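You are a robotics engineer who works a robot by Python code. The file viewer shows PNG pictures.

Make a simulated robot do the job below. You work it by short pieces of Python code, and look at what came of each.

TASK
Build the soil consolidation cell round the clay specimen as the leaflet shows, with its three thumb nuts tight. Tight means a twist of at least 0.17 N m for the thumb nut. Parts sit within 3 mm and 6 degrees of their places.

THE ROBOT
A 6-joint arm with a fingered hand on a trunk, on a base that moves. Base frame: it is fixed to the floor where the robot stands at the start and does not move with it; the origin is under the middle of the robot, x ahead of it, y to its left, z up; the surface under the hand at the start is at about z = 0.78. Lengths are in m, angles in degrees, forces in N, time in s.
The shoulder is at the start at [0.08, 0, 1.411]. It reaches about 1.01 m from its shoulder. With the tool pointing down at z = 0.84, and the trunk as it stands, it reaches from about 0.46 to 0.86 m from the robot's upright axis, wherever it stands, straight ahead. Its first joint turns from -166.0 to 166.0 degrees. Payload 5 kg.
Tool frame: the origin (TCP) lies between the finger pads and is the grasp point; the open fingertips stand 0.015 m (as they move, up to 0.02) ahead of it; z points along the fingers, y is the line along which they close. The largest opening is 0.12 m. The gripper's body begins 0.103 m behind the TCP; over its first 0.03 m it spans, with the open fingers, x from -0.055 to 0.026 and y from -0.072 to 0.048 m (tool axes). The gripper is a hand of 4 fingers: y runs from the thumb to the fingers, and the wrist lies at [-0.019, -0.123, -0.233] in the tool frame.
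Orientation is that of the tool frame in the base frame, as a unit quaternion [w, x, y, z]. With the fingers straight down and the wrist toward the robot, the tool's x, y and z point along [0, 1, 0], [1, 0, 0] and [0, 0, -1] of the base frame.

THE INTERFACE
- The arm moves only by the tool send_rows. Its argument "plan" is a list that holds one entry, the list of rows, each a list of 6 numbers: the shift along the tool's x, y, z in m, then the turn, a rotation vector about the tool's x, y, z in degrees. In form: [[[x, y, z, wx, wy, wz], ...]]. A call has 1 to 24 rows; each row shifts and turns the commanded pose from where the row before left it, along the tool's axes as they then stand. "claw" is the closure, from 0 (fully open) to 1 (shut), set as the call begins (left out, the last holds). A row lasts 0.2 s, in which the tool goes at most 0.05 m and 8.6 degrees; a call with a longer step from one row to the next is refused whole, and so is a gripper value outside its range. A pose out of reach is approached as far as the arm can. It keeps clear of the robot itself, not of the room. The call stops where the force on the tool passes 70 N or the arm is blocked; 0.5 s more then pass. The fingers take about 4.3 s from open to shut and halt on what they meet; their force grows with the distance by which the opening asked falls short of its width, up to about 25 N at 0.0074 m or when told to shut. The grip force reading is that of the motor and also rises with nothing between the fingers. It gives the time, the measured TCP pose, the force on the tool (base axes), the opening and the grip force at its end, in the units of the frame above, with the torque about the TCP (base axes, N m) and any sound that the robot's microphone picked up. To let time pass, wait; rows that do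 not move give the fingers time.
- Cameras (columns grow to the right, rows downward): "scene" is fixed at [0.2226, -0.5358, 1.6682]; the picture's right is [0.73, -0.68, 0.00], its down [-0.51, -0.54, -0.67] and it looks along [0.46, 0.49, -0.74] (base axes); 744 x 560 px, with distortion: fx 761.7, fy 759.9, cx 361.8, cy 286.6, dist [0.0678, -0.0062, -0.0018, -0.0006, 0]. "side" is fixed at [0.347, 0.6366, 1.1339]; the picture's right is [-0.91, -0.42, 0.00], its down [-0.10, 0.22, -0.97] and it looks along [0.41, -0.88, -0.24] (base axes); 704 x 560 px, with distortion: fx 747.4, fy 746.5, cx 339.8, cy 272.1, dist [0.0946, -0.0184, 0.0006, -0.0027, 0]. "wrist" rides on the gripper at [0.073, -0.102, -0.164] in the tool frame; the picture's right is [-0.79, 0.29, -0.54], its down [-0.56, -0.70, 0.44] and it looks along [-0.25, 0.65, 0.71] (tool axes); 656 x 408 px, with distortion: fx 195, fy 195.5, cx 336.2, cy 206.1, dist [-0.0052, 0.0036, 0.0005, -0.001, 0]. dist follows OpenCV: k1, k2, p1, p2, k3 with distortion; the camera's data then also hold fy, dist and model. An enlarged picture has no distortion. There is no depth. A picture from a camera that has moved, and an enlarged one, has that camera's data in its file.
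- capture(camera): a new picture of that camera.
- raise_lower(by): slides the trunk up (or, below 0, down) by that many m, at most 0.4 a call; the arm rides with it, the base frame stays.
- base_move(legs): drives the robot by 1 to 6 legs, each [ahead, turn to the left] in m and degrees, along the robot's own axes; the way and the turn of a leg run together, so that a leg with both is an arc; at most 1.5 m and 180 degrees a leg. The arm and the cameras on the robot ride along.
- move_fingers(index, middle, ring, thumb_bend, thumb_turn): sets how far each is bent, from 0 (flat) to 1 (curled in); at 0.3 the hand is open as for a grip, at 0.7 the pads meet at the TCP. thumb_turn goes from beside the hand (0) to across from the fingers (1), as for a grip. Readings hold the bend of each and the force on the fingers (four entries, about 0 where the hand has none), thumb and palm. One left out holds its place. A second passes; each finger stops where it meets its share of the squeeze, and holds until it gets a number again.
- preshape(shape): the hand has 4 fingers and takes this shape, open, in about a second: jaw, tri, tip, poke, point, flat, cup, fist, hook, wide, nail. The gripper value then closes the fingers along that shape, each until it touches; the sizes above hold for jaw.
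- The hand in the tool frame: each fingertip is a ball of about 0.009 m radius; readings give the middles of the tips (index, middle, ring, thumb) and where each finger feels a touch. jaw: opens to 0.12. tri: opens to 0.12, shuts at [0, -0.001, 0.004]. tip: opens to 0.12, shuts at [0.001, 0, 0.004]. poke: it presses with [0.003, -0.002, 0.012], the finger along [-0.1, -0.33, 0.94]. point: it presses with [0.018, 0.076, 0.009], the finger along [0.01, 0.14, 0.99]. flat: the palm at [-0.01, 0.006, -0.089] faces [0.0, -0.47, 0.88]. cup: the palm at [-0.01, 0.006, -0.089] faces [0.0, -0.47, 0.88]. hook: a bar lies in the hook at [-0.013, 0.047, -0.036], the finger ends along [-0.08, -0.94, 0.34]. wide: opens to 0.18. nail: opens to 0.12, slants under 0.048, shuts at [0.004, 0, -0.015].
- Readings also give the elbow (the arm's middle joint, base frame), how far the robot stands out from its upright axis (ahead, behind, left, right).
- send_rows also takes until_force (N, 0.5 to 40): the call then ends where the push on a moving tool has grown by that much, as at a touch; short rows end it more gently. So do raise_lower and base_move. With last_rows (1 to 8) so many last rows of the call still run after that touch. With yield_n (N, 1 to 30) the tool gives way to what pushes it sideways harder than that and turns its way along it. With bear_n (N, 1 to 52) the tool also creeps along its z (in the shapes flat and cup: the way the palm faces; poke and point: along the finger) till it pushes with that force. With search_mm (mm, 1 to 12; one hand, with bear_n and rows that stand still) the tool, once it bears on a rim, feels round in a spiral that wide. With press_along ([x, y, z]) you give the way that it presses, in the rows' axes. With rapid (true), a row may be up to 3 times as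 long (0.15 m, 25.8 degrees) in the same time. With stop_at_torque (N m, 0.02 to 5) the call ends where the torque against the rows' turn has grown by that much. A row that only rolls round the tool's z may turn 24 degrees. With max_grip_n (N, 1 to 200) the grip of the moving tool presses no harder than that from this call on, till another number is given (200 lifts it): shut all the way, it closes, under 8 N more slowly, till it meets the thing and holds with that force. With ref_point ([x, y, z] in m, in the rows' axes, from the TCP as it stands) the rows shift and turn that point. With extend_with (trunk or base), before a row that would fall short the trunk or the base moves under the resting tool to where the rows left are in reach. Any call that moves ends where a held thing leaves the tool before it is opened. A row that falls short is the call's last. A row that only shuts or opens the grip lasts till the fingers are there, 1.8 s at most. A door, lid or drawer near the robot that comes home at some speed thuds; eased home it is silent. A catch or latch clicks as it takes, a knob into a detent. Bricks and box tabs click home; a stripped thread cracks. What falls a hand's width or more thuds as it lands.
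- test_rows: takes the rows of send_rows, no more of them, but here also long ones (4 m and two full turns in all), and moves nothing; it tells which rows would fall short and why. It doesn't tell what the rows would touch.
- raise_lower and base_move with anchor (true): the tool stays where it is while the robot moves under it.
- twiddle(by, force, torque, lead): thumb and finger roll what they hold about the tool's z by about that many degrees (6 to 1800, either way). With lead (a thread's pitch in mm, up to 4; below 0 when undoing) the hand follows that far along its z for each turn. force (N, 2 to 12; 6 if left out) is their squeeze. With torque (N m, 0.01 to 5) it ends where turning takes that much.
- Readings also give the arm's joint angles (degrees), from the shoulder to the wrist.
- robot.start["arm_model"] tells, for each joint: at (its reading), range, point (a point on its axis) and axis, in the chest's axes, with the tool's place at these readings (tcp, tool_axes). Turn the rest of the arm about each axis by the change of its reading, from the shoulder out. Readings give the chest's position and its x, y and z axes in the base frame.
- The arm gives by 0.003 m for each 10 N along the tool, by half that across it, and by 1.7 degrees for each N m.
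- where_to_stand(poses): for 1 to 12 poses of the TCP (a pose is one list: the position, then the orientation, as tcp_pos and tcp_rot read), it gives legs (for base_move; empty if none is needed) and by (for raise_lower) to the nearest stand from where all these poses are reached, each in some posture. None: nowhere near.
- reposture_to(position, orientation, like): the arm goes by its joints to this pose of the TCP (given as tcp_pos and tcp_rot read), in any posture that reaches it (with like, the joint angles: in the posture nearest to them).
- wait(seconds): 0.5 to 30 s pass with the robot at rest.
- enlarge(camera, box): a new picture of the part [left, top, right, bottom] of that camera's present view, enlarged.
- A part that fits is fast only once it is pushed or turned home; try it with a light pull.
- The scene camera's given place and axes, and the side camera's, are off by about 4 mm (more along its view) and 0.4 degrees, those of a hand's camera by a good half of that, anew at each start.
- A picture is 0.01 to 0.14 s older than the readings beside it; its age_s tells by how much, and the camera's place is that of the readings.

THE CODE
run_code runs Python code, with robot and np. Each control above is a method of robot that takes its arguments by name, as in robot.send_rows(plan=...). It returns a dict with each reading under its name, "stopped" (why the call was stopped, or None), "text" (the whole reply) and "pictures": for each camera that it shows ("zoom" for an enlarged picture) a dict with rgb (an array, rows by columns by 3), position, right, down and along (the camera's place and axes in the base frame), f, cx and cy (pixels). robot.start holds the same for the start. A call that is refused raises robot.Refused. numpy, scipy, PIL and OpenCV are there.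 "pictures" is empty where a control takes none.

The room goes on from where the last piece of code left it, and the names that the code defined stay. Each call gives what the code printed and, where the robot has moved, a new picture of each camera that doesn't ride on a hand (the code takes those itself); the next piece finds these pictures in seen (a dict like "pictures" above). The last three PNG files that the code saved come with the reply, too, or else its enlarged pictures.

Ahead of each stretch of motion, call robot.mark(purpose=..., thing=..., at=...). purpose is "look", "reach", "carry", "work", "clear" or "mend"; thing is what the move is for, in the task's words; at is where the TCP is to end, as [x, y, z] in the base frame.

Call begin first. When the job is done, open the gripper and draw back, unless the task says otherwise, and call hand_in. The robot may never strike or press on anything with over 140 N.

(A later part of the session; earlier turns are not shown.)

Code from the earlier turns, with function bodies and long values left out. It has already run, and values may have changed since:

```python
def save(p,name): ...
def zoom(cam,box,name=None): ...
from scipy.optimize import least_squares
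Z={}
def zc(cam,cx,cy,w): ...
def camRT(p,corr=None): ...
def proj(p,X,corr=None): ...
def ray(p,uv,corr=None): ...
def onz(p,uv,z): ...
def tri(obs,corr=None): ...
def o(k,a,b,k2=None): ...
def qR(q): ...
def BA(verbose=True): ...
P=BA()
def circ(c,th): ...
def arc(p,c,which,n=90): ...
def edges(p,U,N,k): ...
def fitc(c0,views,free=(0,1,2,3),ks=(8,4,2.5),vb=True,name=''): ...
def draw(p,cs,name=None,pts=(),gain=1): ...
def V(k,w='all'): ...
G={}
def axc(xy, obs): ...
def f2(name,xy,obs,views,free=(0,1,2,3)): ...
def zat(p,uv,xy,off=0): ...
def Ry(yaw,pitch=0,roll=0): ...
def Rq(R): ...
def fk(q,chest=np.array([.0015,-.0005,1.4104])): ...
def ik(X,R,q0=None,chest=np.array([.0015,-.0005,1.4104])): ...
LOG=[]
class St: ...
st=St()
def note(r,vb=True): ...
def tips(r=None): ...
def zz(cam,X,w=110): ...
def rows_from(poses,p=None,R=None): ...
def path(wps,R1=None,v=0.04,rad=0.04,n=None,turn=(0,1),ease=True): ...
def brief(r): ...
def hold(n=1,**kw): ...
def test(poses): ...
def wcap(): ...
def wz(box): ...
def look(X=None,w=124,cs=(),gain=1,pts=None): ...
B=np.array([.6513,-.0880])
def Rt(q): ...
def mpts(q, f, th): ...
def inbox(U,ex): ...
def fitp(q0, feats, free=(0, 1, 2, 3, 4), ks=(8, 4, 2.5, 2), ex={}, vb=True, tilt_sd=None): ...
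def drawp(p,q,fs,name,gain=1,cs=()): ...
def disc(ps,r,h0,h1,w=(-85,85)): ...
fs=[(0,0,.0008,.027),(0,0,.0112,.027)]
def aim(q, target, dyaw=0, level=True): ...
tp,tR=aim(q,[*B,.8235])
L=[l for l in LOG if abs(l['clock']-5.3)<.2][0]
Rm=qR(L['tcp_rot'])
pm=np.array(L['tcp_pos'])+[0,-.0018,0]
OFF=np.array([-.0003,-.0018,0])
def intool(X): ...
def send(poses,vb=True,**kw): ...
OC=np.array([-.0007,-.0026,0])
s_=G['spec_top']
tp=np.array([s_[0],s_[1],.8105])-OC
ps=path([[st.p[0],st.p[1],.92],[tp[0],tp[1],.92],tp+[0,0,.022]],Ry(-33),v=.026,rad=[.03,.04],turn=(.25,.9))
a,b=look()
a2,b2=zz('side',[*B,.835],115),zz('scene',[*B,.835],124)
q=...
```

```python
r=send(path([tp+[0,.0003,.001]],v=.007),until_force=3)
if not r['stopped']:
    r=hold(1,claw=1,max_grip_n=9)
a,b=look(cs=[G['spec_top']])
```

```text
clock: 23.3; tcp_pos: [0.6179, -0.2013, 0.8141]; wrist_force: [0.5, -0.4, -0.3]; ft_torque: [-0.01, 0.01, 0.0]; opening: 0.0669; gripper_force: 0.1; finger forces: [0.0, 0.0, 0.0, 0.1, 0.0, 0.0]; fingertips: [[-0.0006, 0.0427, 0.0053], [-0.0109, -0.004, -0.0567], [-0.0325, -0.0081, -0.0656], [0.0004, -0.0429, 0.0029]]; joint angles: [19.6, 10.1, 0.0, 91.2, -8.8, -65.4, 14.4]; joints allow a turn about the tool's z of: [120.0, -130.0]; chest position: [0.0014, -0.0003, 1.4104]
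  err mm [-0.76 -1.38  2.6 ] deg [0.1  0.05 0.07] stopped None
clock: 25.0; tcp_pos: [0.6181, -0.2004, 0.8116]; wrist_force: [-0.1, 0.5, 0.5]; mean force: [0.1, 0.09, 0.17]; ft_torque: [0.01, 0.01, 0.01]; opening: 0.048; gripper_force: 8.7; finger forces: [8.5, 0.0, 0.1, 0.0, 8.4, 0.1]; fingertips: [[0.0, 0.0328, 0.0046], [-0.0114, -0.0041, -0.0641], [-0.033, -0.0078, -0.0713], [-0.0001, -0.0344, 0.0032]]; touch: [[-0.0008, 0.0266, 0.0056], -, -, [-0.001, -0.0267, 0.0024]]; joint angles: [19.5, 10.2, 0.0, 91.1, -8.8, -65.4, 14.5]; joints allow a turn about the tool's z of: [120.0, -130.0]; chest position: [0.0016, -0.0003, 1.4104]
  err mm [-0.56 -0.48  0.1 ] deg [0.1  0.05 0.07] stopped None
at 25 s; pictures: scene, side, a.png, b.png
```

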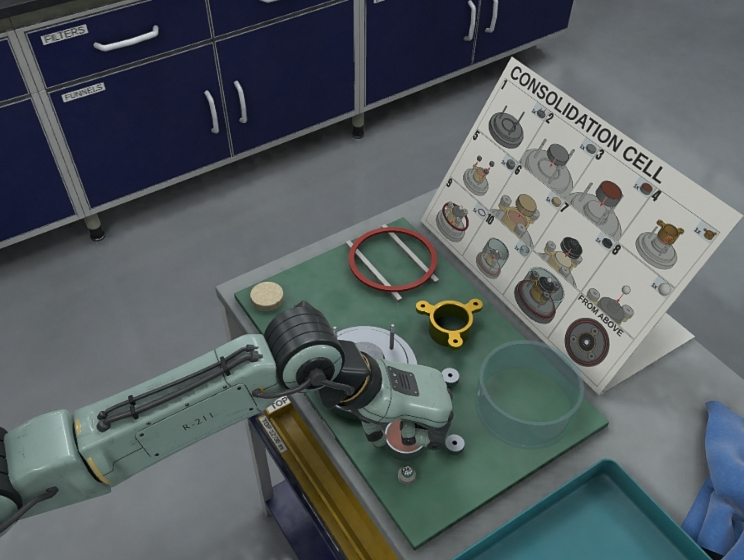

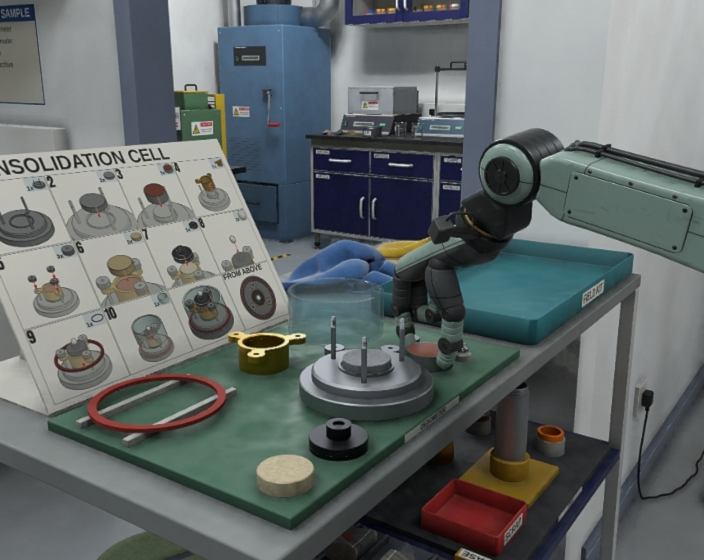

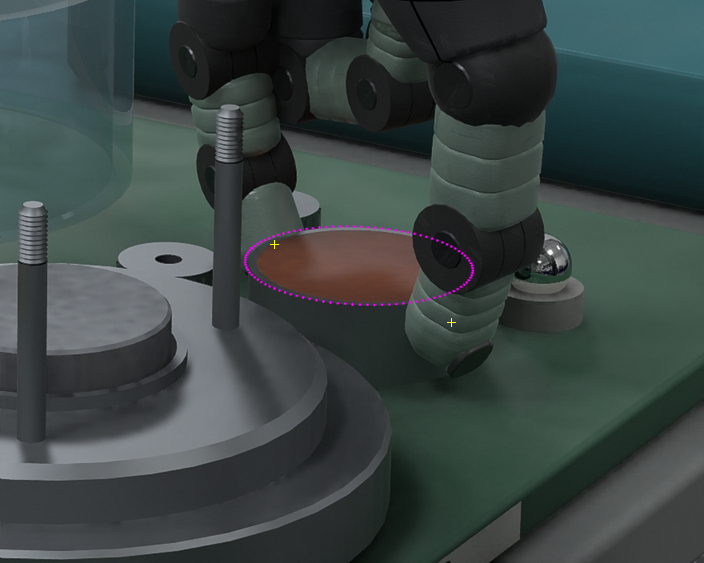

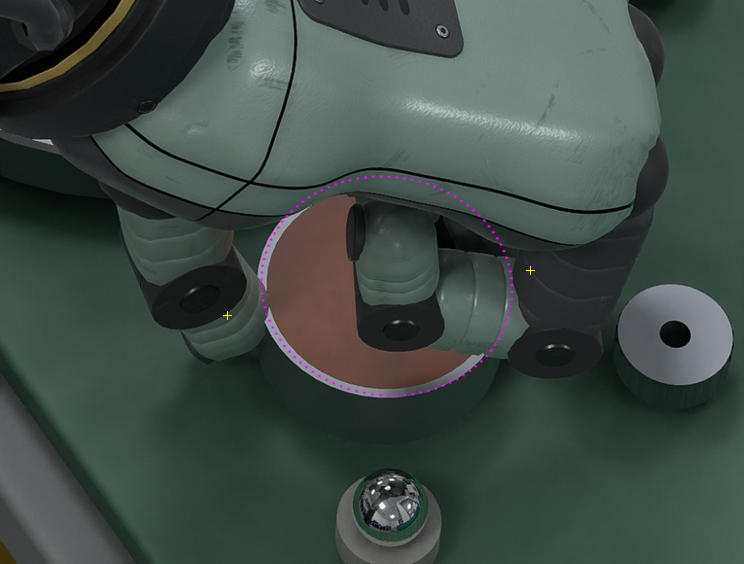

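```python
tp,tR=aim(np.r_[s_[:2],.7917,0,0,0],[*B,.843],-7)
robot.mark(purpose='carry',thing='clay specimen in its ring',at=(tp-[0,0,.007]).tolist())
ps=path([[st.p[0],st.p[1],.93],[tp[0],tp[1],.93],tp],tR,v=.022,rad=[.04,.035],turn=(.25,.8));print(len(ps))
r=send(ps)
a,b=look([*B,.85])
```

```text
16
clock: 28.5; tcp_pos: [0.6523, -0.0857, 0.8626]; wrist_force: [-0.5, 0.0, -0.7]; ft_torque: [-0.02, 0.02, -0.03]; opening: 0.0479; gripper_force: 9.3; finger forces: [8.4, 0.0, 0.1, 0.0, 8.4, 0.0]; fingertips: [[-0.0002, 0.0327, 0.0052], [-0.0113, -0.0036, -0.0685], [-0.0339, -0.0053, -0.0782], [-0.0001, -0.0344, 0.0032]]; touch: [[-0.0013, 0.0261, 0.0051], -, -, [-0.0027, -0.0272, 0.0035]]; joint angles: [2.7, 13.4, 0.0, 95.2, -21.8, -78.5, 35.7]; joints allow a turn about the tool's z of: [120.0, -160.0]; chest position: [0.0016, -0.0002, 1.4104]
  err mm [-0.05 -0.49 -0.2 ] deg [-0.    0.    0.05] stopped None
at 29 s; pictures: scene, side, a.png, b.png
```

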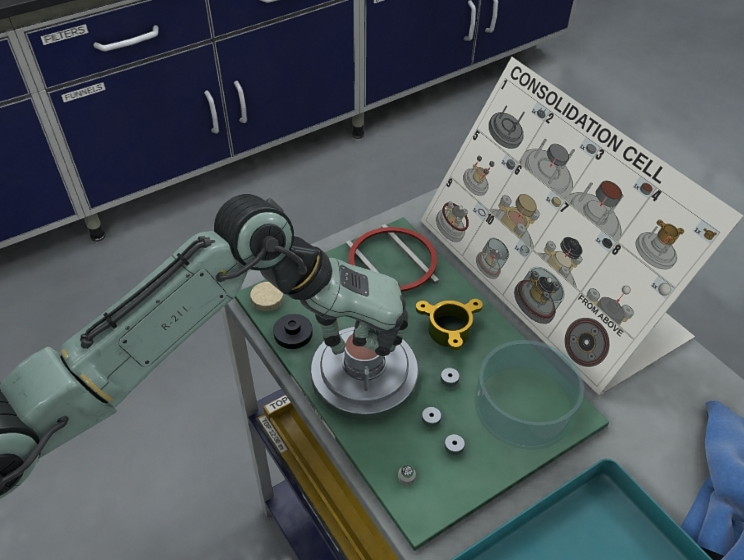

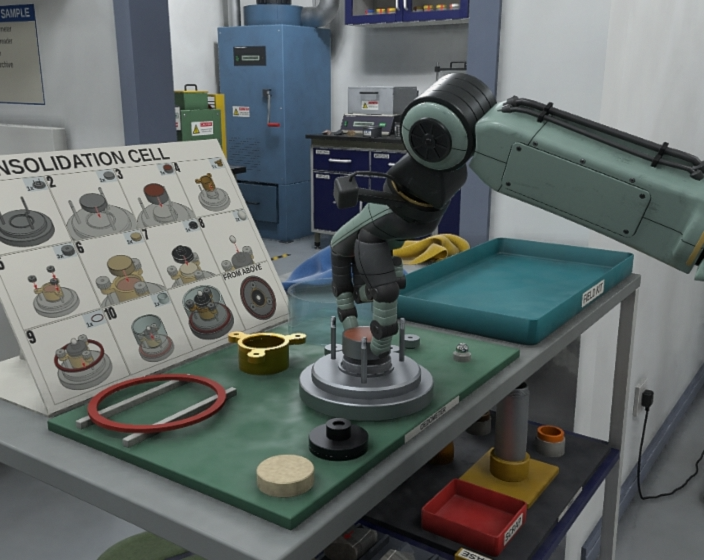

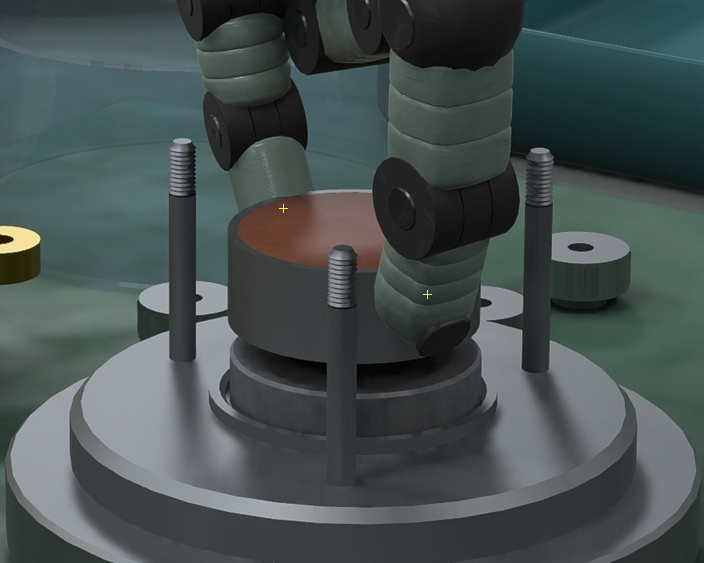

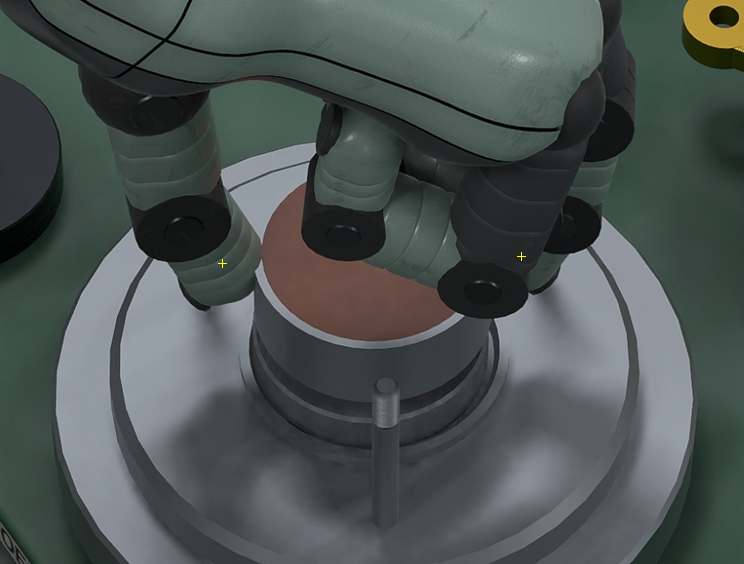

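```python
def specF(a,b): return [(a,(0,0,0,.027),(-85,85)),(b,(0,0,0,.027),(-85,85)),(a,(0,0,.02,.025),(-180,180)),(b,(0,0,.02,.025),(-145,60)),(a,(0,.02,.027),'L'),(b,(0,0,.02,.027),(-80,50))]
q=fitp([*B,.843],specF(a,b),ex={'side':[(322,240,362,490),(370,0,520,362)],'scene':[(368,372,404,540),(432,0,560,322),(298,0,470,275)]},ks=(4,3,2,2))
fs=[(0,0,0,.027),(0,0,.02,.025)]
drawp(a,q,fs,'a.png',gain=1.3);drawp(b,q,fs,'b.png',gain=1.3)
```

```text
pos [651.15 -87.76 842.59] rot [-0.17 -0.27  0.  ] n 226 inl 217 med 0.25 sd [0.09 0.07 0.04 0.13 0.17]
at 29 s; pictures: a.png, b.png
```

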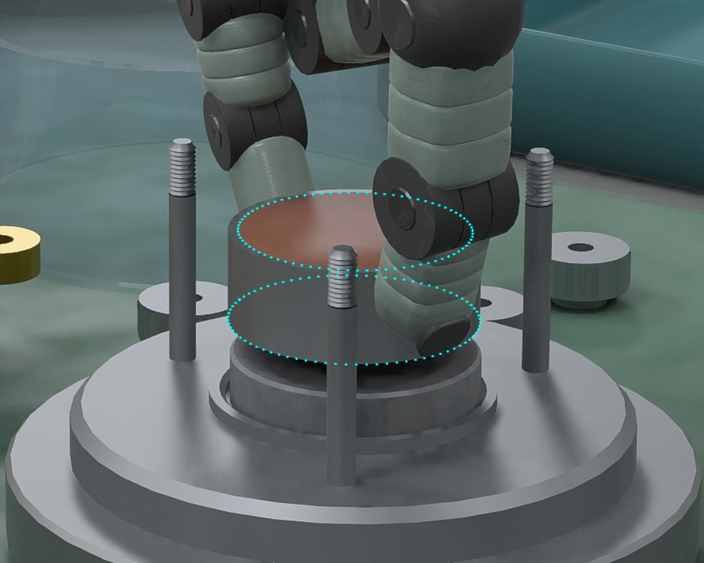

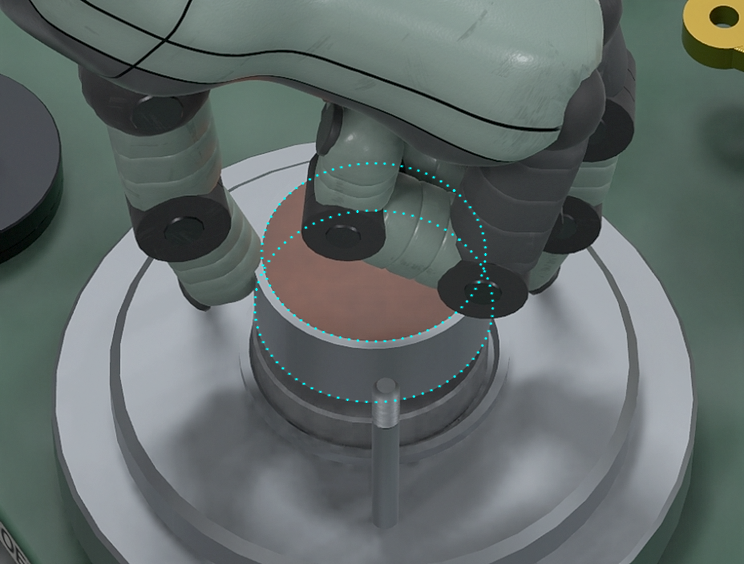

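```python
tp,tR=aim(q,[.6512,-.0880,.8352],level=False)
r=send(path([tp],tR,v=.0018),until_force=3)
a,b=look([*B,.85])
q=fitp([*B,.836],specF(a,b)[2:],ex={'side':[(322,240,362,490),(370,0,520,392)],'scene':[(368,372,404,540),(432,0,560,342),(298,0,470,295)]},ks=(4,3,2,2))
drawp(a,q,fs,'a.png',gain=1.3);drawp(b,q,fs,'b.png',gain=1.3)
```

```text
clock: 30.2; tcp_pos: [0.653, -0.0843, 0.8558]; wrist_force: [-0.3, 1.2, 1.3]; ft_torque: [-0.01, 0.01, -0.01]; opening: 0.048; gripper_force: 8.7; finger forces: [8.4, 0.0, 0.0, 0.0, 8.6, 0.0]; fingertips: [[-0.0002, 0.0327, 0.0052], [-0.0113, -0.0036, -0.0685], [-0.0339, -0.0053, -0.0782], [-0.0001, -0.0344, 0.0032]]; touch: [[-0.0008, 0.026, 0.0053], -, -, [-0.0018, -0.0283, 0.0037]]; joint angles: [2.7, 13.2, 0.0, 94.4, -21.9, -77.4, 36.3]; joints allow a turn about the tool's z of: [110.0, -160.0]; chest position: [0.0013, -0.0002, 1.4104]
  err mm [0.6  1.15 0.39] deg [ 0.05 -0.1   0.05] stopped None
pos [650.91 -87.33 835.71] rot [-0.17 -0.36  0.  ] n 148 inl 144 med 0.24 sd [0.07 0.09 0.06 0.17 0.15]
at 30 s; pictures: scene, side, a.png, b.png
```

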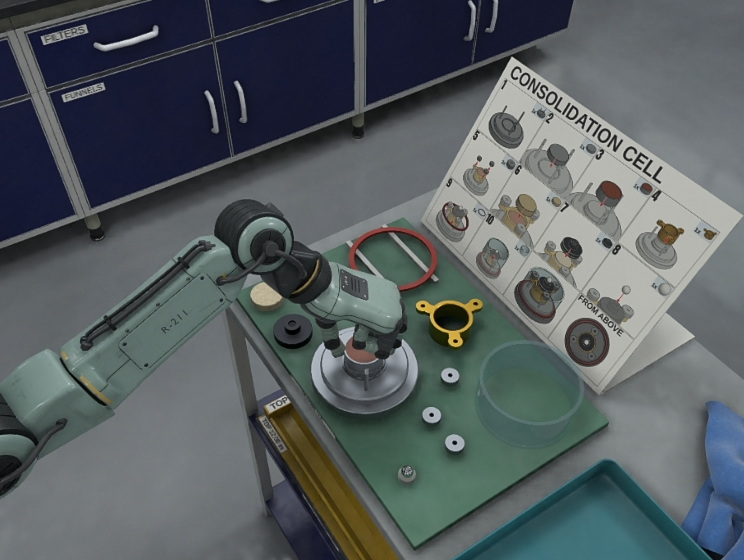

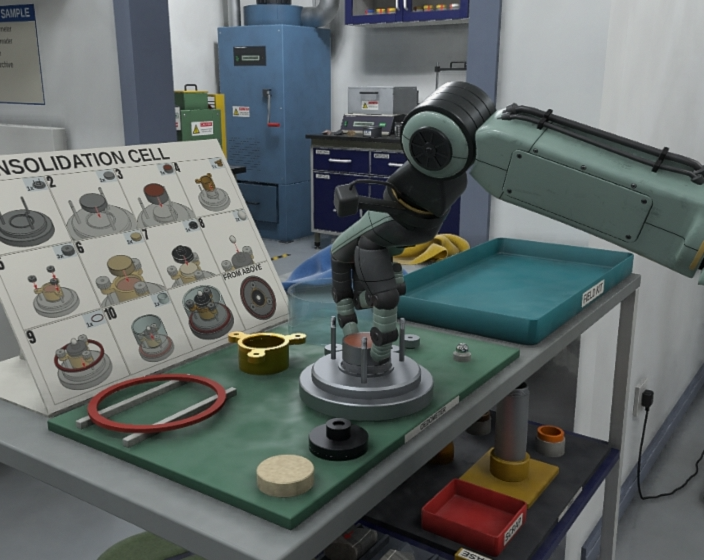

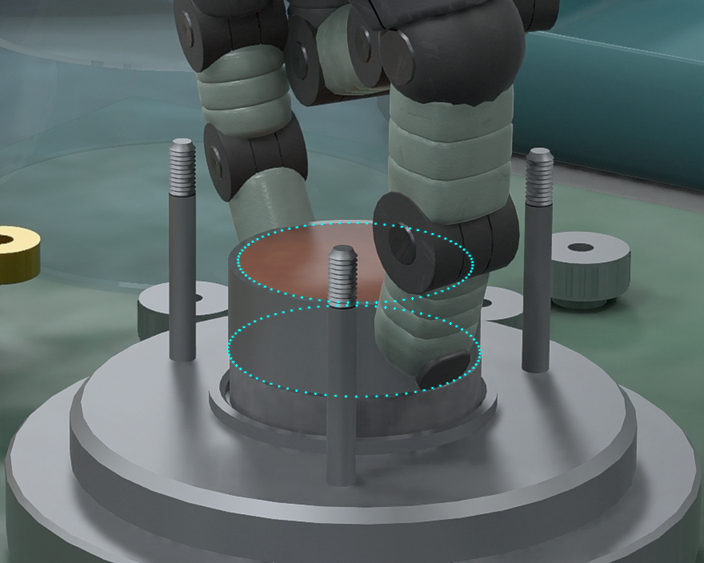

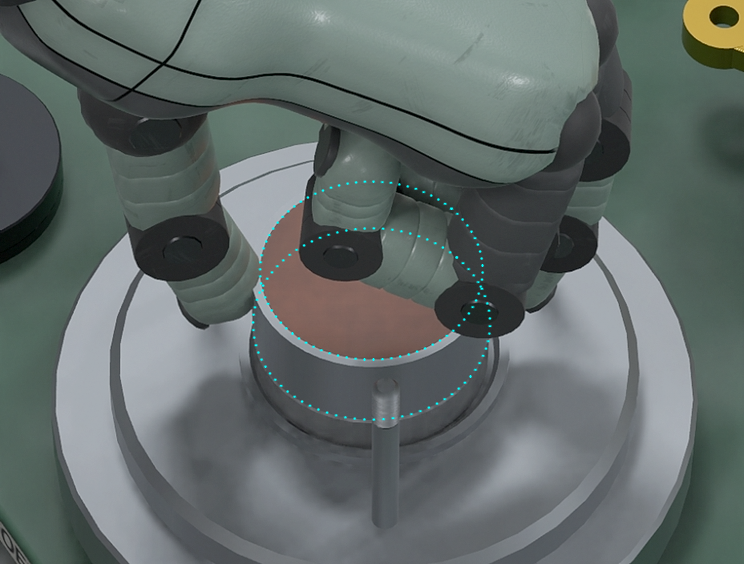

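```python
def cmdtool(X): return (np.array(X)-OC-st.p)@st.R
print('spec in cmd tool',cmdtool(q[:3]))
def joint(uva,uvb,a,b):
    ax=st.R[:,0]
    so=least_squares(lambda v:np.r_[proj(a,v[:3]+ax*v[3])-uva,proj(b,v[:3]-ax*v[3])-uvb],np.r_[st.p,.01],x_scale=1e-3)
    return cmdtool(so.x[:3])*1000,so.x[3]*1000
print('thumb IP',joint((402,240),(181,250),a,b))
print('index DIP',joint((213,161),(571,241),a,b))
print('thumb tip',cmdtool(tri([(a,(428,335)),(b,(219,285))])[0])*1000)
W2=wcap();u=proj(W2,st.p);p=wz([u[0]-65,u[1]-50,u[0]+65,u[1]+50]);drawp(p,q-np.r_[OFF,0,0,0]*0,fs,'a.png',gain=1.3)
```

```text
spec in cmd tool [ 0.     -0.0011  0.0197]
thumb IP (array([  1.7871, -43.5452, -20.0655]), np.float64(9.425808617091077))
index DIP (array([  4.7769,  43.2517, -11.3151]), np.float64(7.829859417620516))
thumb tip [  0.7446 -35.4922   4.5517]
at 30 s; pictures: a.png
```

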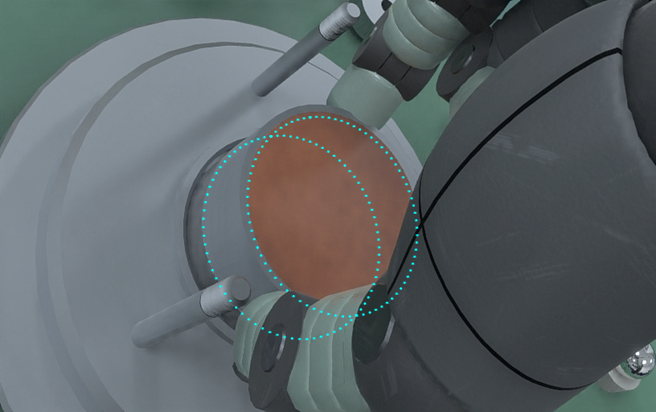

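```python
PC=np.array([.0012,-.001,.0042])
def pinch_at(X,R): return np.array(X)-OC-R@PC
r=send([(st.p+[.0004,-.0006,0.0001],st.R)])
robot.mark(purpose='clear',thing='clay specimen in its ring',at=[st.p[0],st.p[1],.9])
r=hold(1,claw=.385)
Hc=G['col_o'][:2]; tR=Ry(-40.3); tp=pinch_at([*Hc,.8182],tR)
robot.mark(purpose='reach',thing='brass collar',at=tp.tolist())
ps=path([[st.p[0],st.p[1],.915],[tp[0],tp[1],.915],tp+[0,0,.019]],tR,v=.026,rad=[.025,.05],turn=(.25,.9));print(len(ps));test(ps)
r=send(ps)
a,b=look()
a2,b2=zz('side',[*B,.845],115),zz('scene',[*B,.845],124)
q=fitp([*B,.836],specF(a2,b2)[2:]+[(a2,(0,.02,.027),'R')],ks=(4,2.5,2),free=(0,1,2))
W2=wcap();u=proj(W2,st.p-[0,0,.015]);p=wz([u[0]-65,u[1]-55,u[0]+65,u[1]+55]);draw(p,[],'c.png')
```

```text
clock: 30.7; tcp_pos: [0.6534, -0.0847, 0.8559]; wrist_force: [-0.7, -0.9, 0.8]; ft_torque: [0.02, 0.01, 0.02]; opening: 0.048; gripper_force: 9.4; finger forces: [8.2, 0.0, 0.0, 0.0, 8.9, 0.1]; fingertips: [[-0.0002, 0.0327, 0.0052], [-0.0113, -0.0036, -0.0685], [-0.0339, -0.0053, -0.0782], [-0.0001, -0.0344, 0.0032]]; touch: [[-0.0009, 0.0263, 0.0046], -, -, [-0.0015, -0.0281, 0.0032]]; joint angles: [2.8, 13.3, 0.0, 94.3, -21.8, -77.5, 36.2]; joints allow a turn about the tool's z of: [110.0, -160.0]; chest position: [0.0014, -0.0001, 1.4104]
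  err mm [0.6  1.35 0.39] deg [-0.    0.    0.05] stopped None
clock: 32.3; tcp_pos: [0.654, -0.0869, 0.8557]; wrist_force: [0.2, 0.5, -0.2]; mean force: [-0.12, 0.34, 0.15]; ft_torque: [-0.01, 0.0, -0.01]; opening: 0.0746; gripper_force: 0.0; finger forces: [0.0, 0.0, 0.0, 0.0, 0.1, 0.1]; fingertips: [[0.0001, 0.0458, 0.005], [-0.0113, -0.0036, -0.0552], [-0.0326, -0.0077, -0.0657], [-0.0012, -0.0477, 0.0032]]; joint angles: [2.8, 13.3, 0.0, 94.2, -21.9, -77.4, 36.2]; joints allow a turn about the tool's z of: [110.0, -160.0]; chest position: [0.0015, -0.0002, 1.4104]
  err mm [ 1.2  -0.85  0.19] deg [-0.    0.    0.05] stopped None
13
every row is in reach
fingertips at the last pose, as now bent (base frame): [[0.835, -0.144, 0.837], [0.79, -0.12, 0.898], [0.772, -0.134, 0.908], [0.763, -0.084, 0.839]]
clock: 35.3; tcp_pos: [0.7997, -0.114, 0.8423]; wrist_force: [-0.6, -0.4, -0.6]; ft_torque: [0.02, -0.03, -0.02]; opening: 0.0747; gripper_force: 0.0; finger forces: [0.0, 0.0, 0.0, 0.1, 0.0, 0.0]; fingertips: [[0.0001, 0.0458, 0.005], [-0.0113, -0.0036, -0.0552], [-0.033, -0.0083, -0.0654], [-0.0006, -0.0474, 0.0035]]; joint angles: [4.8, 36.6, 0.0, 54.6, -23.2, -61.6, 40.9]; joints allow a turn about the tool's z of: [30.0, -80.0]; chest position: [0.0014, -0.0002, 1.4104]
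  err mm [-0.16 -0.42  0.9 ] deg [-0.   -0.    0.35] stopped None
pos [651.   -87.45 835.8 ] rot [0. 0. 0.] n 206 inl 198 med 0.27 sd [0.04 0.04 0.04]
at 35 s; pictures: scene, side, a.png, b.png, c.png
```

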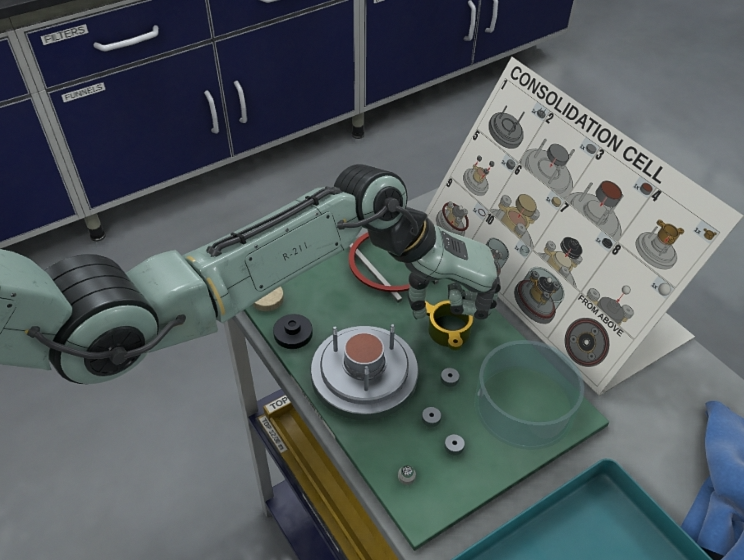

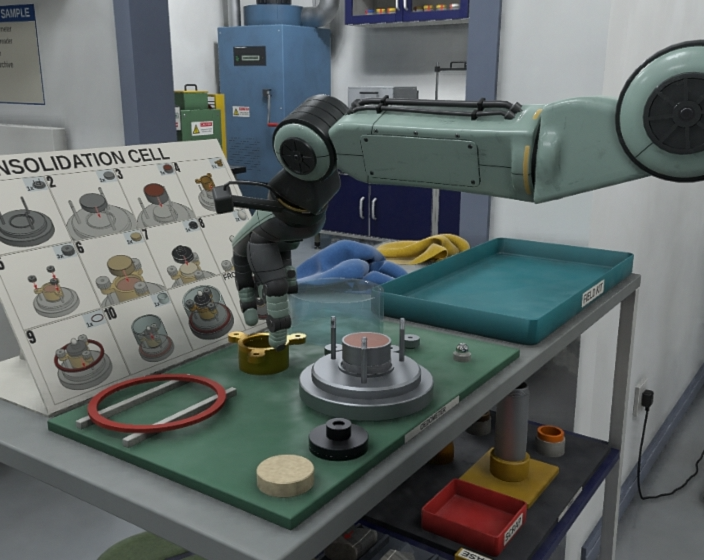

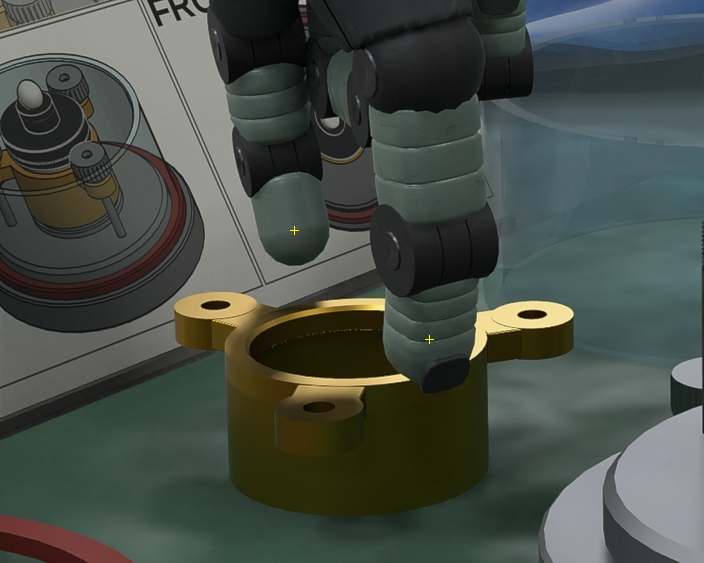

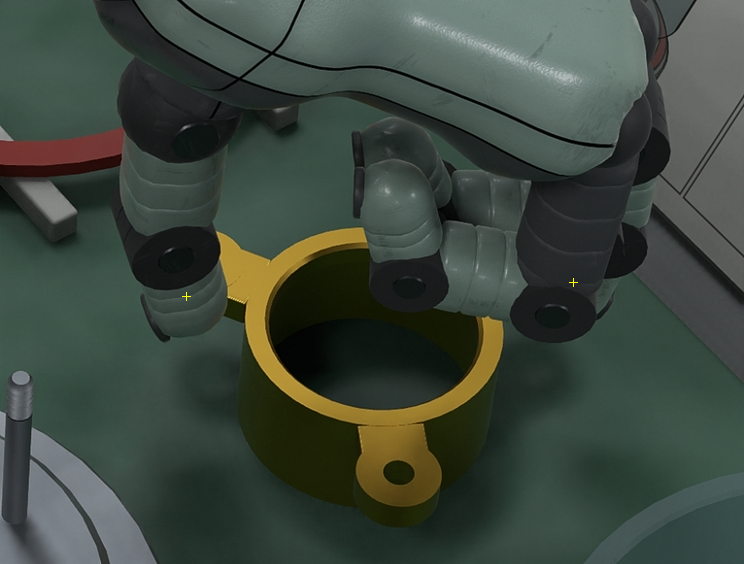

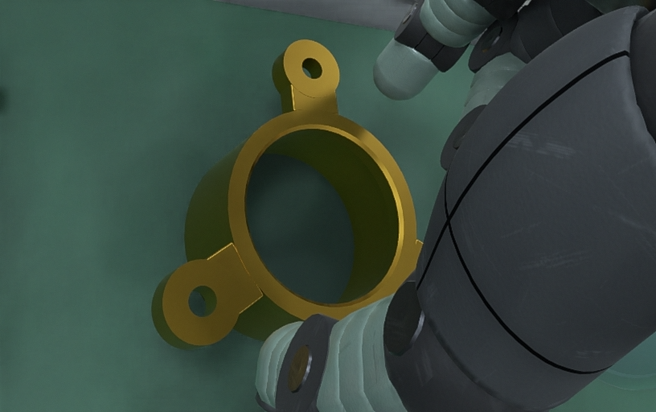

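```python
print('thumb IP',joint((393,252),(176,259),a,b), 'tip',cmdtool(tri([(a,(430,343)),(b,(186,298))])[0])*1000)
C,d=ray(a,(293,230));C=cmdtool(C);d=d@st.R;print('index',(C+d*(.045-C[1])/d[1])*1000)
print('collar',cmdtool([*Hc,.8236])*1000)
```

```text
thumb IP (array([  0.3396, -52.0618, -20.7663]), np.float64(8.888574655121637)) tip [ -0.5251 -47.56     3.4735]
index [ 1.23   45.      3.7439]
collar [ 1.2 -1.  17.8]
at 35 s; pictures: none, as the robot has not moved
```

```python
tp=tp+st.R@[.0004,0,0]
r=send(path([tp],v=.006),until_force=3)
if not r['stopped']:
    r=hold(1,claw=1,max_grip_n=12)
a,b=look(cs=[G['col_o']])
W2=wcap();u=proj(W2,st.p-[0,0,.005]);p=wz([u[0]-65,u[1]-55,u[0]+65,u[1]+55]);draw(p,[],'c.png')
```

```text
clock: 36.8; tcp_pos: [0.8005, -0.115, 0.8228]; wrist_force: [0.3, 0.1, -0.3]; ft_torque: [-0.03, -0.02, 0.02]; opening: 0.0747; gripper_force: 0.0; finger forces: [0.0, 0.1, 0.1, 0.1, 0.0, 0.0]; fingertips: [[0.0001, 0.0458, 0.005], [-0.0113, -0.0036, -0.0552], [-0.033, -0.0083, -0.0654], [-0.0006, -0.0474, 0.0035]]; joint angles: [4.8, 37.3, 0.0, 50.1, -24.1, -58.1, 42.6]; joints allow a turn about the tool's z of: [30.0, -70.0]; chest position: [0.0016, -0.0003, 1.4104]
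  err mm [ 0.38 -1.73  0.4 ] deg [-0.   -0.    0.35] stopped None
clock: 38.5; tcp_pos: [0.8001, -0.1151, 0.8225]; wrist_force: [-1.9, -0.5, -0.5]; mean force: [0.0, -0.3, 0.02]; ft_torque: [-0.01, -0.03, -0.03]; opening: 0.0544; gripper_force: 12.3; finger forces: [11.2, 0.0, 0.1, 0.0, 11.5, 0.1]; fingertips: [[0.0002, 0.0351, 0.0048], [-0.0105, -0.0058, -0.0628], [-0.0329, -0.0087, -0.072], [0.0006, -0.0393, 0.0041]]; touch: [[0.0014, 0.0286, 0.0058], -, -, [0.0, -0.0316, 0.0042]]; joint angles: [4.8, 37.3, 0.0, 50.1, -24.1, -58.2, 42.7]; joints allow a turn about the tool's z of: [30.0, -70.0]; chest position: [0.0015, -0.0003, 1.4104]
  err mm [-0.02 -1.83  0.1 ] deg [-0.   -0.    0.25] stopped None
at 39 s; pictures: scene, side, a.png, b.png, c.png
```

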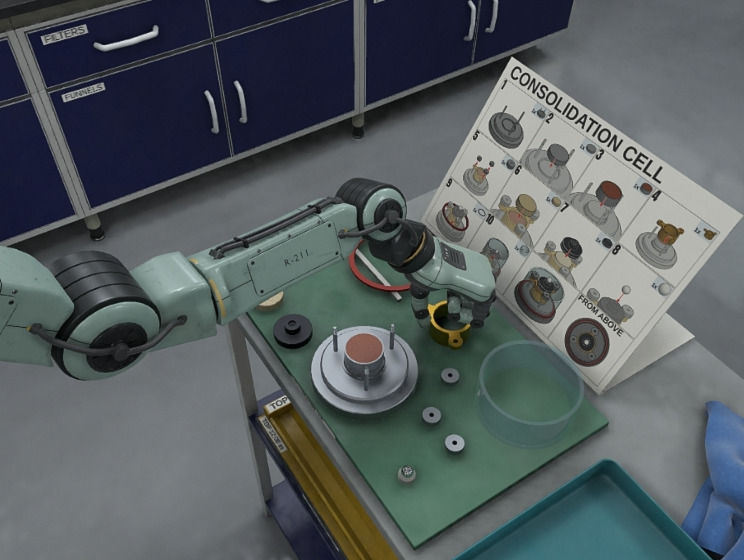

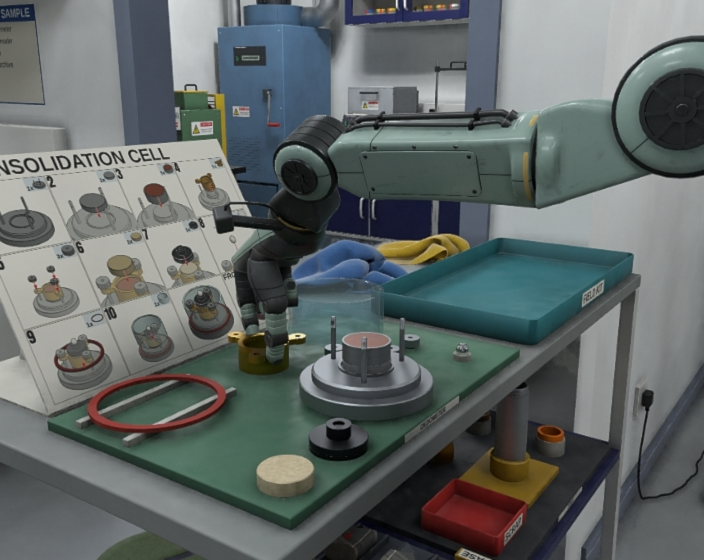

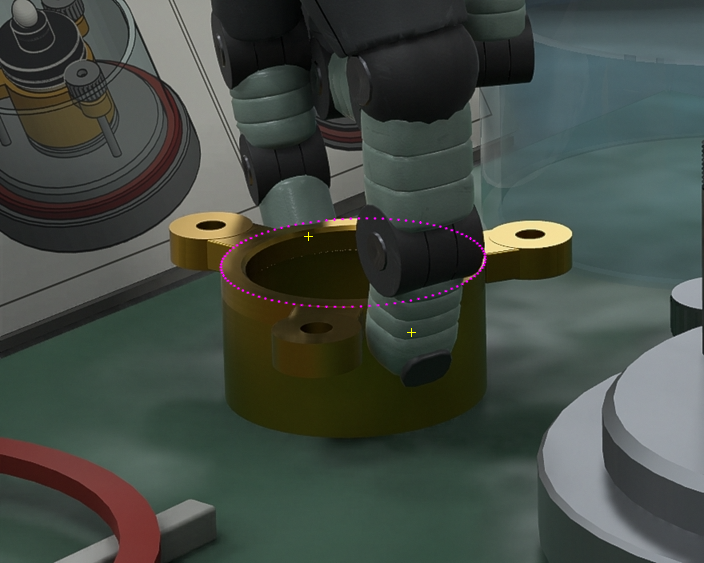

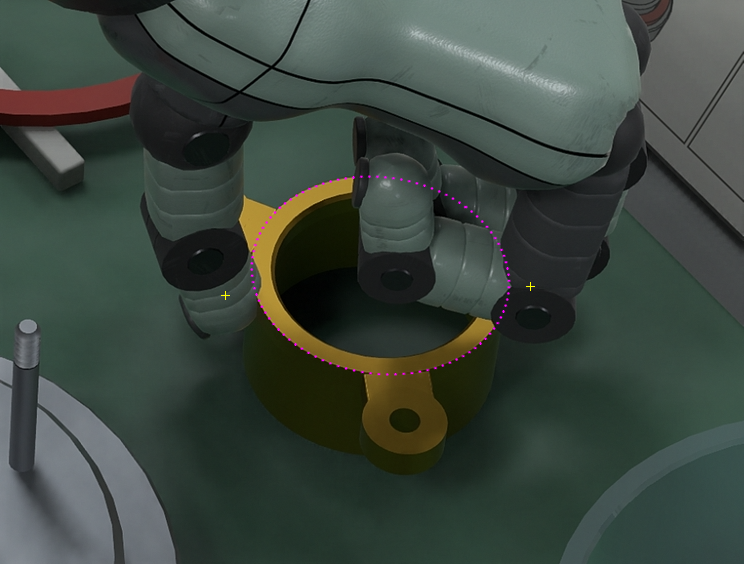

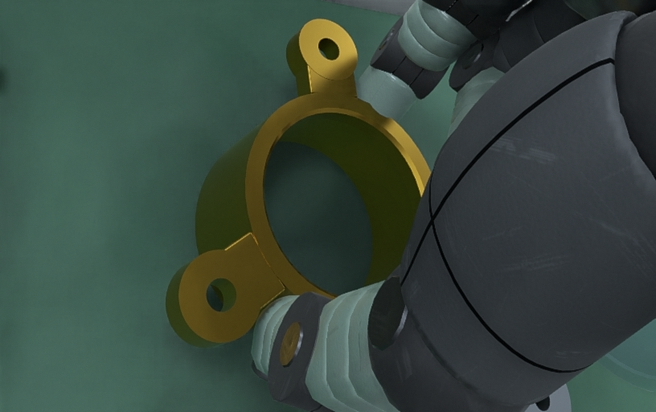

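```python
tp,tR=aim(np.r_[Hc+[-.0005,.0003],.7917,0,0,0],[*B,.863],0.2)
robot.mark(purpose='carry',thing='brass collar',at=(tp-[0,0,.033]).tolist())
ps=path([[st.p[0],st.p[1],.935],[tp[0],tp[1],.935],tp],tR,v=.022,rad=[.06,.03],turn=(.25,.8));print(len(ps))
r=send(ps)
a,b=look([*B,.875],w=135)
```

```text
15
clock: 41.9; tcp_pos: [0.6528, -0.0867, 0.8919]; wrist_force: [0.0, 0.2, -3.1]; ft_torque: [0.01, -0.01, -0.02]; opening: 0.0543; gripper_force: 11.6; finger forces: [11.0, 0.0, 0.1, 0.0, 11.0, 0.0]; fingertips: [[0.0002, 0.0351, 0.0048], [-0.0116, -0.0031, -0.0702], [-0.0341, -0.0047, -0.0781], [0.001, -0.039, 0.0047]]; touch: [[0.0, 0.0286, 0.0044], -, -, [0.0002, -0.0315, 0.0041]]; joint angles: [2.7, 14.5, 0.0, 99.0, -21.5, -83.0, 33.9]; joints allow a turn about the tool's z of: [70.0, -180.0]; chest position: [0.0019, -0.0003, 1.4104]
  err mm [ 0.06  0.25 -1.8 ] deg [ 0.05 -0.1   0.15] stopped None
at 42 s; pictures: scene, side, a.png, b.png
```

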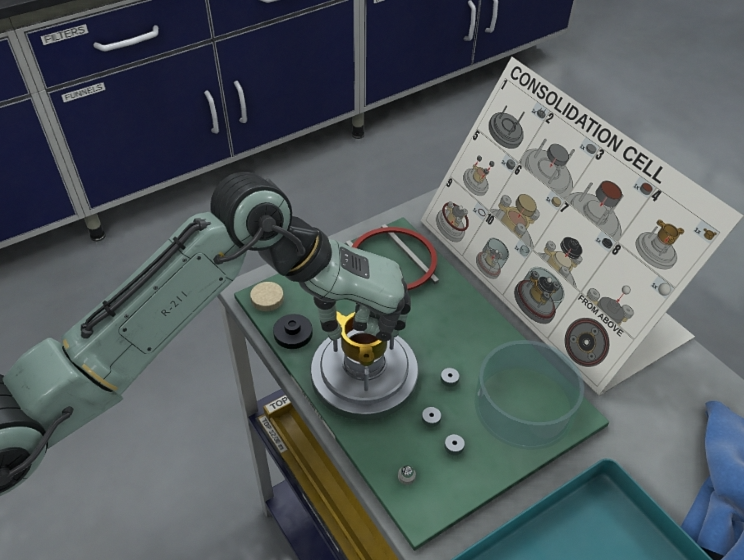

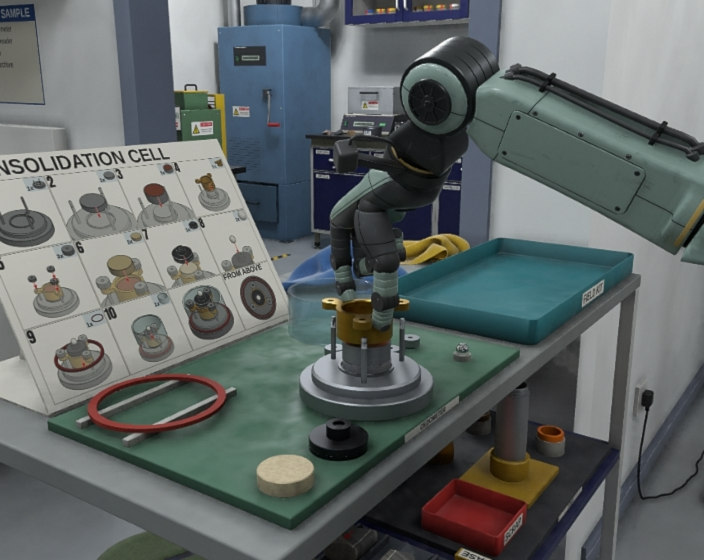

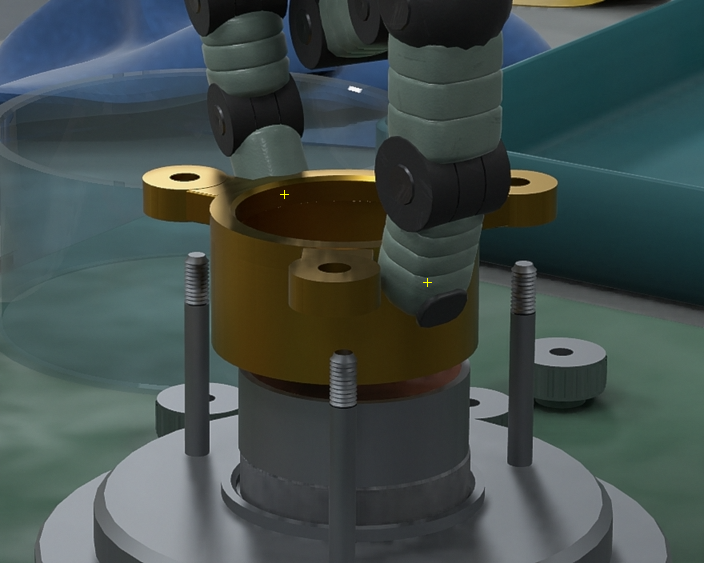

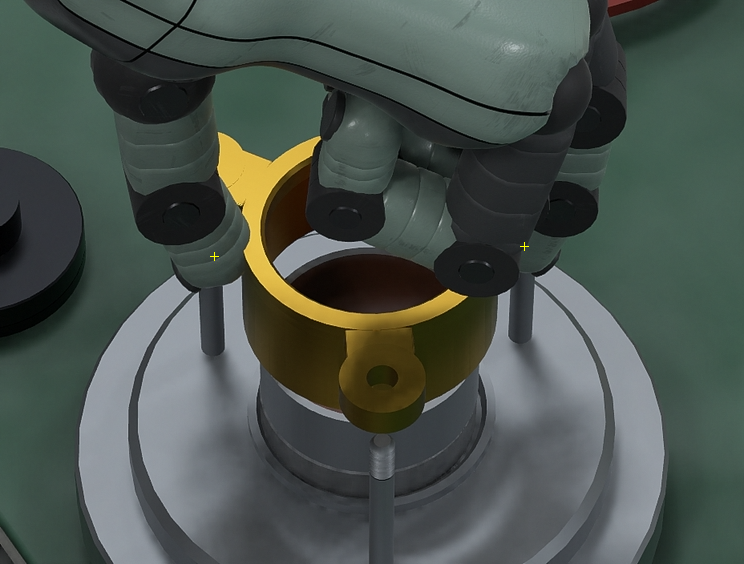

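```python
SA=np.radians([109.9,-10.1,-130.1])
LUG=[(.04505*np.cos(t),.04505*np.sin(t)) for t in SA]
def colF(a,b,holes=True):
    F=[(a,(0,0,0,.031),(-85,85)),(b,(0,0,0,.031),(-85,85)),(a,(0,.024,.031),'L'),(a,(0,.015,.031),'R'),(b,(0,.02,.031),'L'),(b,(0,0,.032,.031),(-70,-20)),(b,(0,0,.032,.031),(20,50)),(b,(0,0,.032,.0262),(-80,35))]
    for p,i in ((a,0),(a,1),(a,2),(b,2)):
        F.append((p,(*LUG[i],.032,.01),(-180,180)))
        if holes: F.append((p,(*LUG[i],.032,.00355),(-180,180)))
    return F
q=fitp([.653,-.0868,.8615],colF(a,b),free=range(6),ex={'side':[(375,0,512,235),(378,200,478,330),(325,345,362,560)],'scene':[(430,0,600,298)]},ks=(6,4,3,2,2))
cfs=[(0,0,0,.031),(0,0,.032,.031)]+[(*l,.032,r_) for l in LUG for r_ in(.01,.00355)]
drawp(a,q,cfs,'a.png',gain=1.3);drawp(b,q,cfs,'b.png',gain=1.3)
```

```text
pos [652.65 -85.65 862.23] rot [-0.21  0.45  0.26] n 705 inl 658 med 0.26 sd [0.04 0.05 0.02 0.04 0.04 0.05]
at 42 s; pictures: a.png, b.png
```

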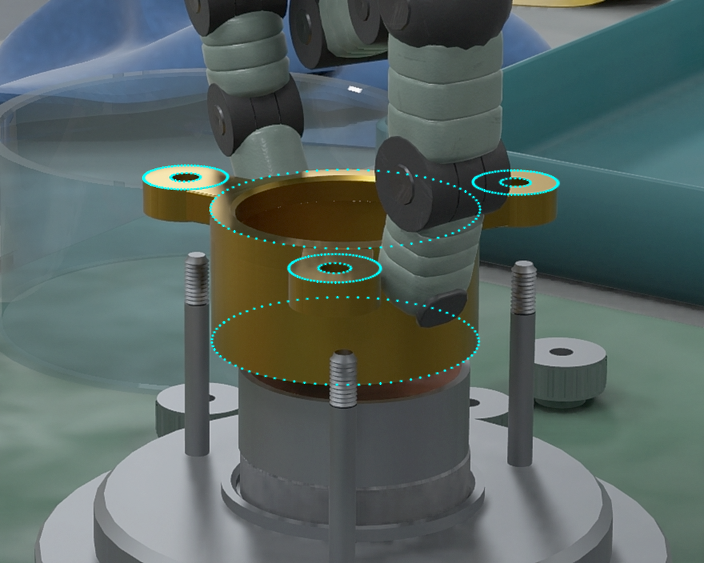

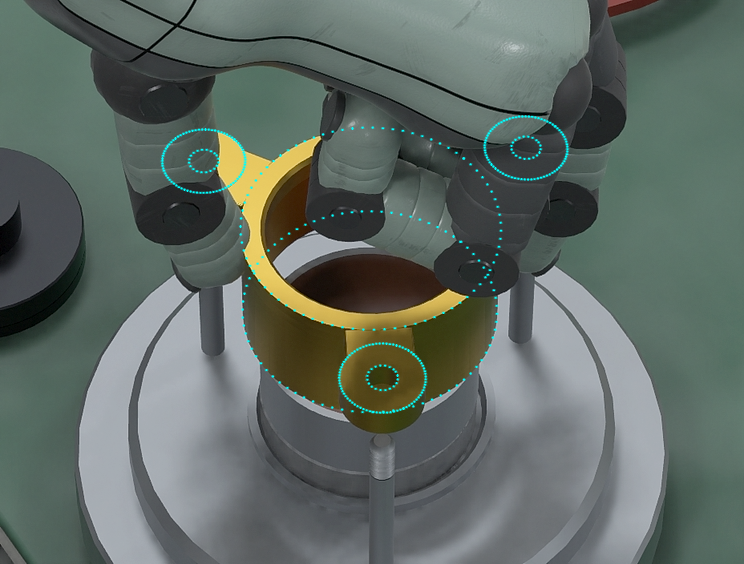

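```python
tp,tR=aim(q,[.6511,-.0877,.8575],-np.degrees(q[5]))
r=send(path([tp],tR,v=.002)+[(tp,tR)])
def shiftex(ex,dz,a,b,a0,b0,X):
    out={}
    for p,p0 in((a,a0),(b,b0)):
        d=proj(p,np.array(X)+dz)-proj(p0,X); out[p['cam']]=[(l+d[0],t+d[1],r_+d[0],b_+d[1]) for l,t,r_,b_ in ex[p['cam']]]
    return out
EXc={'side':[(375,0,512,235),(378,200,478,330)],'scene':[(430,0,600,298)]};a0,b0,q0=a,b,q.copy()
def meas_col(X,holes=True):
    a,b=look([*B,.875],w=135)
    q=fitp(X,colF(a,b,holes),free=range(6),ex=shiftex(EXc,np.array(X)-q0[:3],a,b,a0,b0,q0[:3]),ks=(6,4,3,2,2))
    drawp(a,q,cfs,'a.png',gain=1.3);drawp(b,q,cfs,'b.png',gain=1.3);return q
q=meas_col([.6511,-.0877,.8575])
```

```text
clock: 43.4; tcp_pos: [0.6515, -0.0881, 0.8891]; wrist_force: [-0.3, 0.1, -1.9]; ft_torque: [0.0, -0.06, -0.02]; opening: 0.0543; gripper_force: 11.9; finger forces: [11.0, 0.0, 0.0, 0.0, 11.0, 0.1]; fingertips: [[0.0002, 0.0351, 0.0048], [-0.0116, -0.0031, -0.0702], [-0.0341, -0.0047, -0.0781], [0.001, -0.039, 0.0047]]; touch: [[0.0009, 0.0291, 0.0047], -, -, [0.0001, -0.031, 0.0049]]; joint angles: [3.1, 13.9, 0.0, 99.0, -21.3, -82.3, 34.5]; joints allow a turn about the tool's z of: [70.0, -180.0]; chest position: [0.0018, -0.0003, 1.4104]
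  err mm [0.56 1.01 0.13] deg [ 0.19  0.13 -0.1 ] stopped None
pos [650.46 -87.67 857.53] rot [ 0.17 -0.03 -0.44] n 722 inl 695 med 0.25 sd [0.04 0.04 0.02 0.04 0.04 0.05]
at 43 s; pictures: scene, side, a.png, b.png
```

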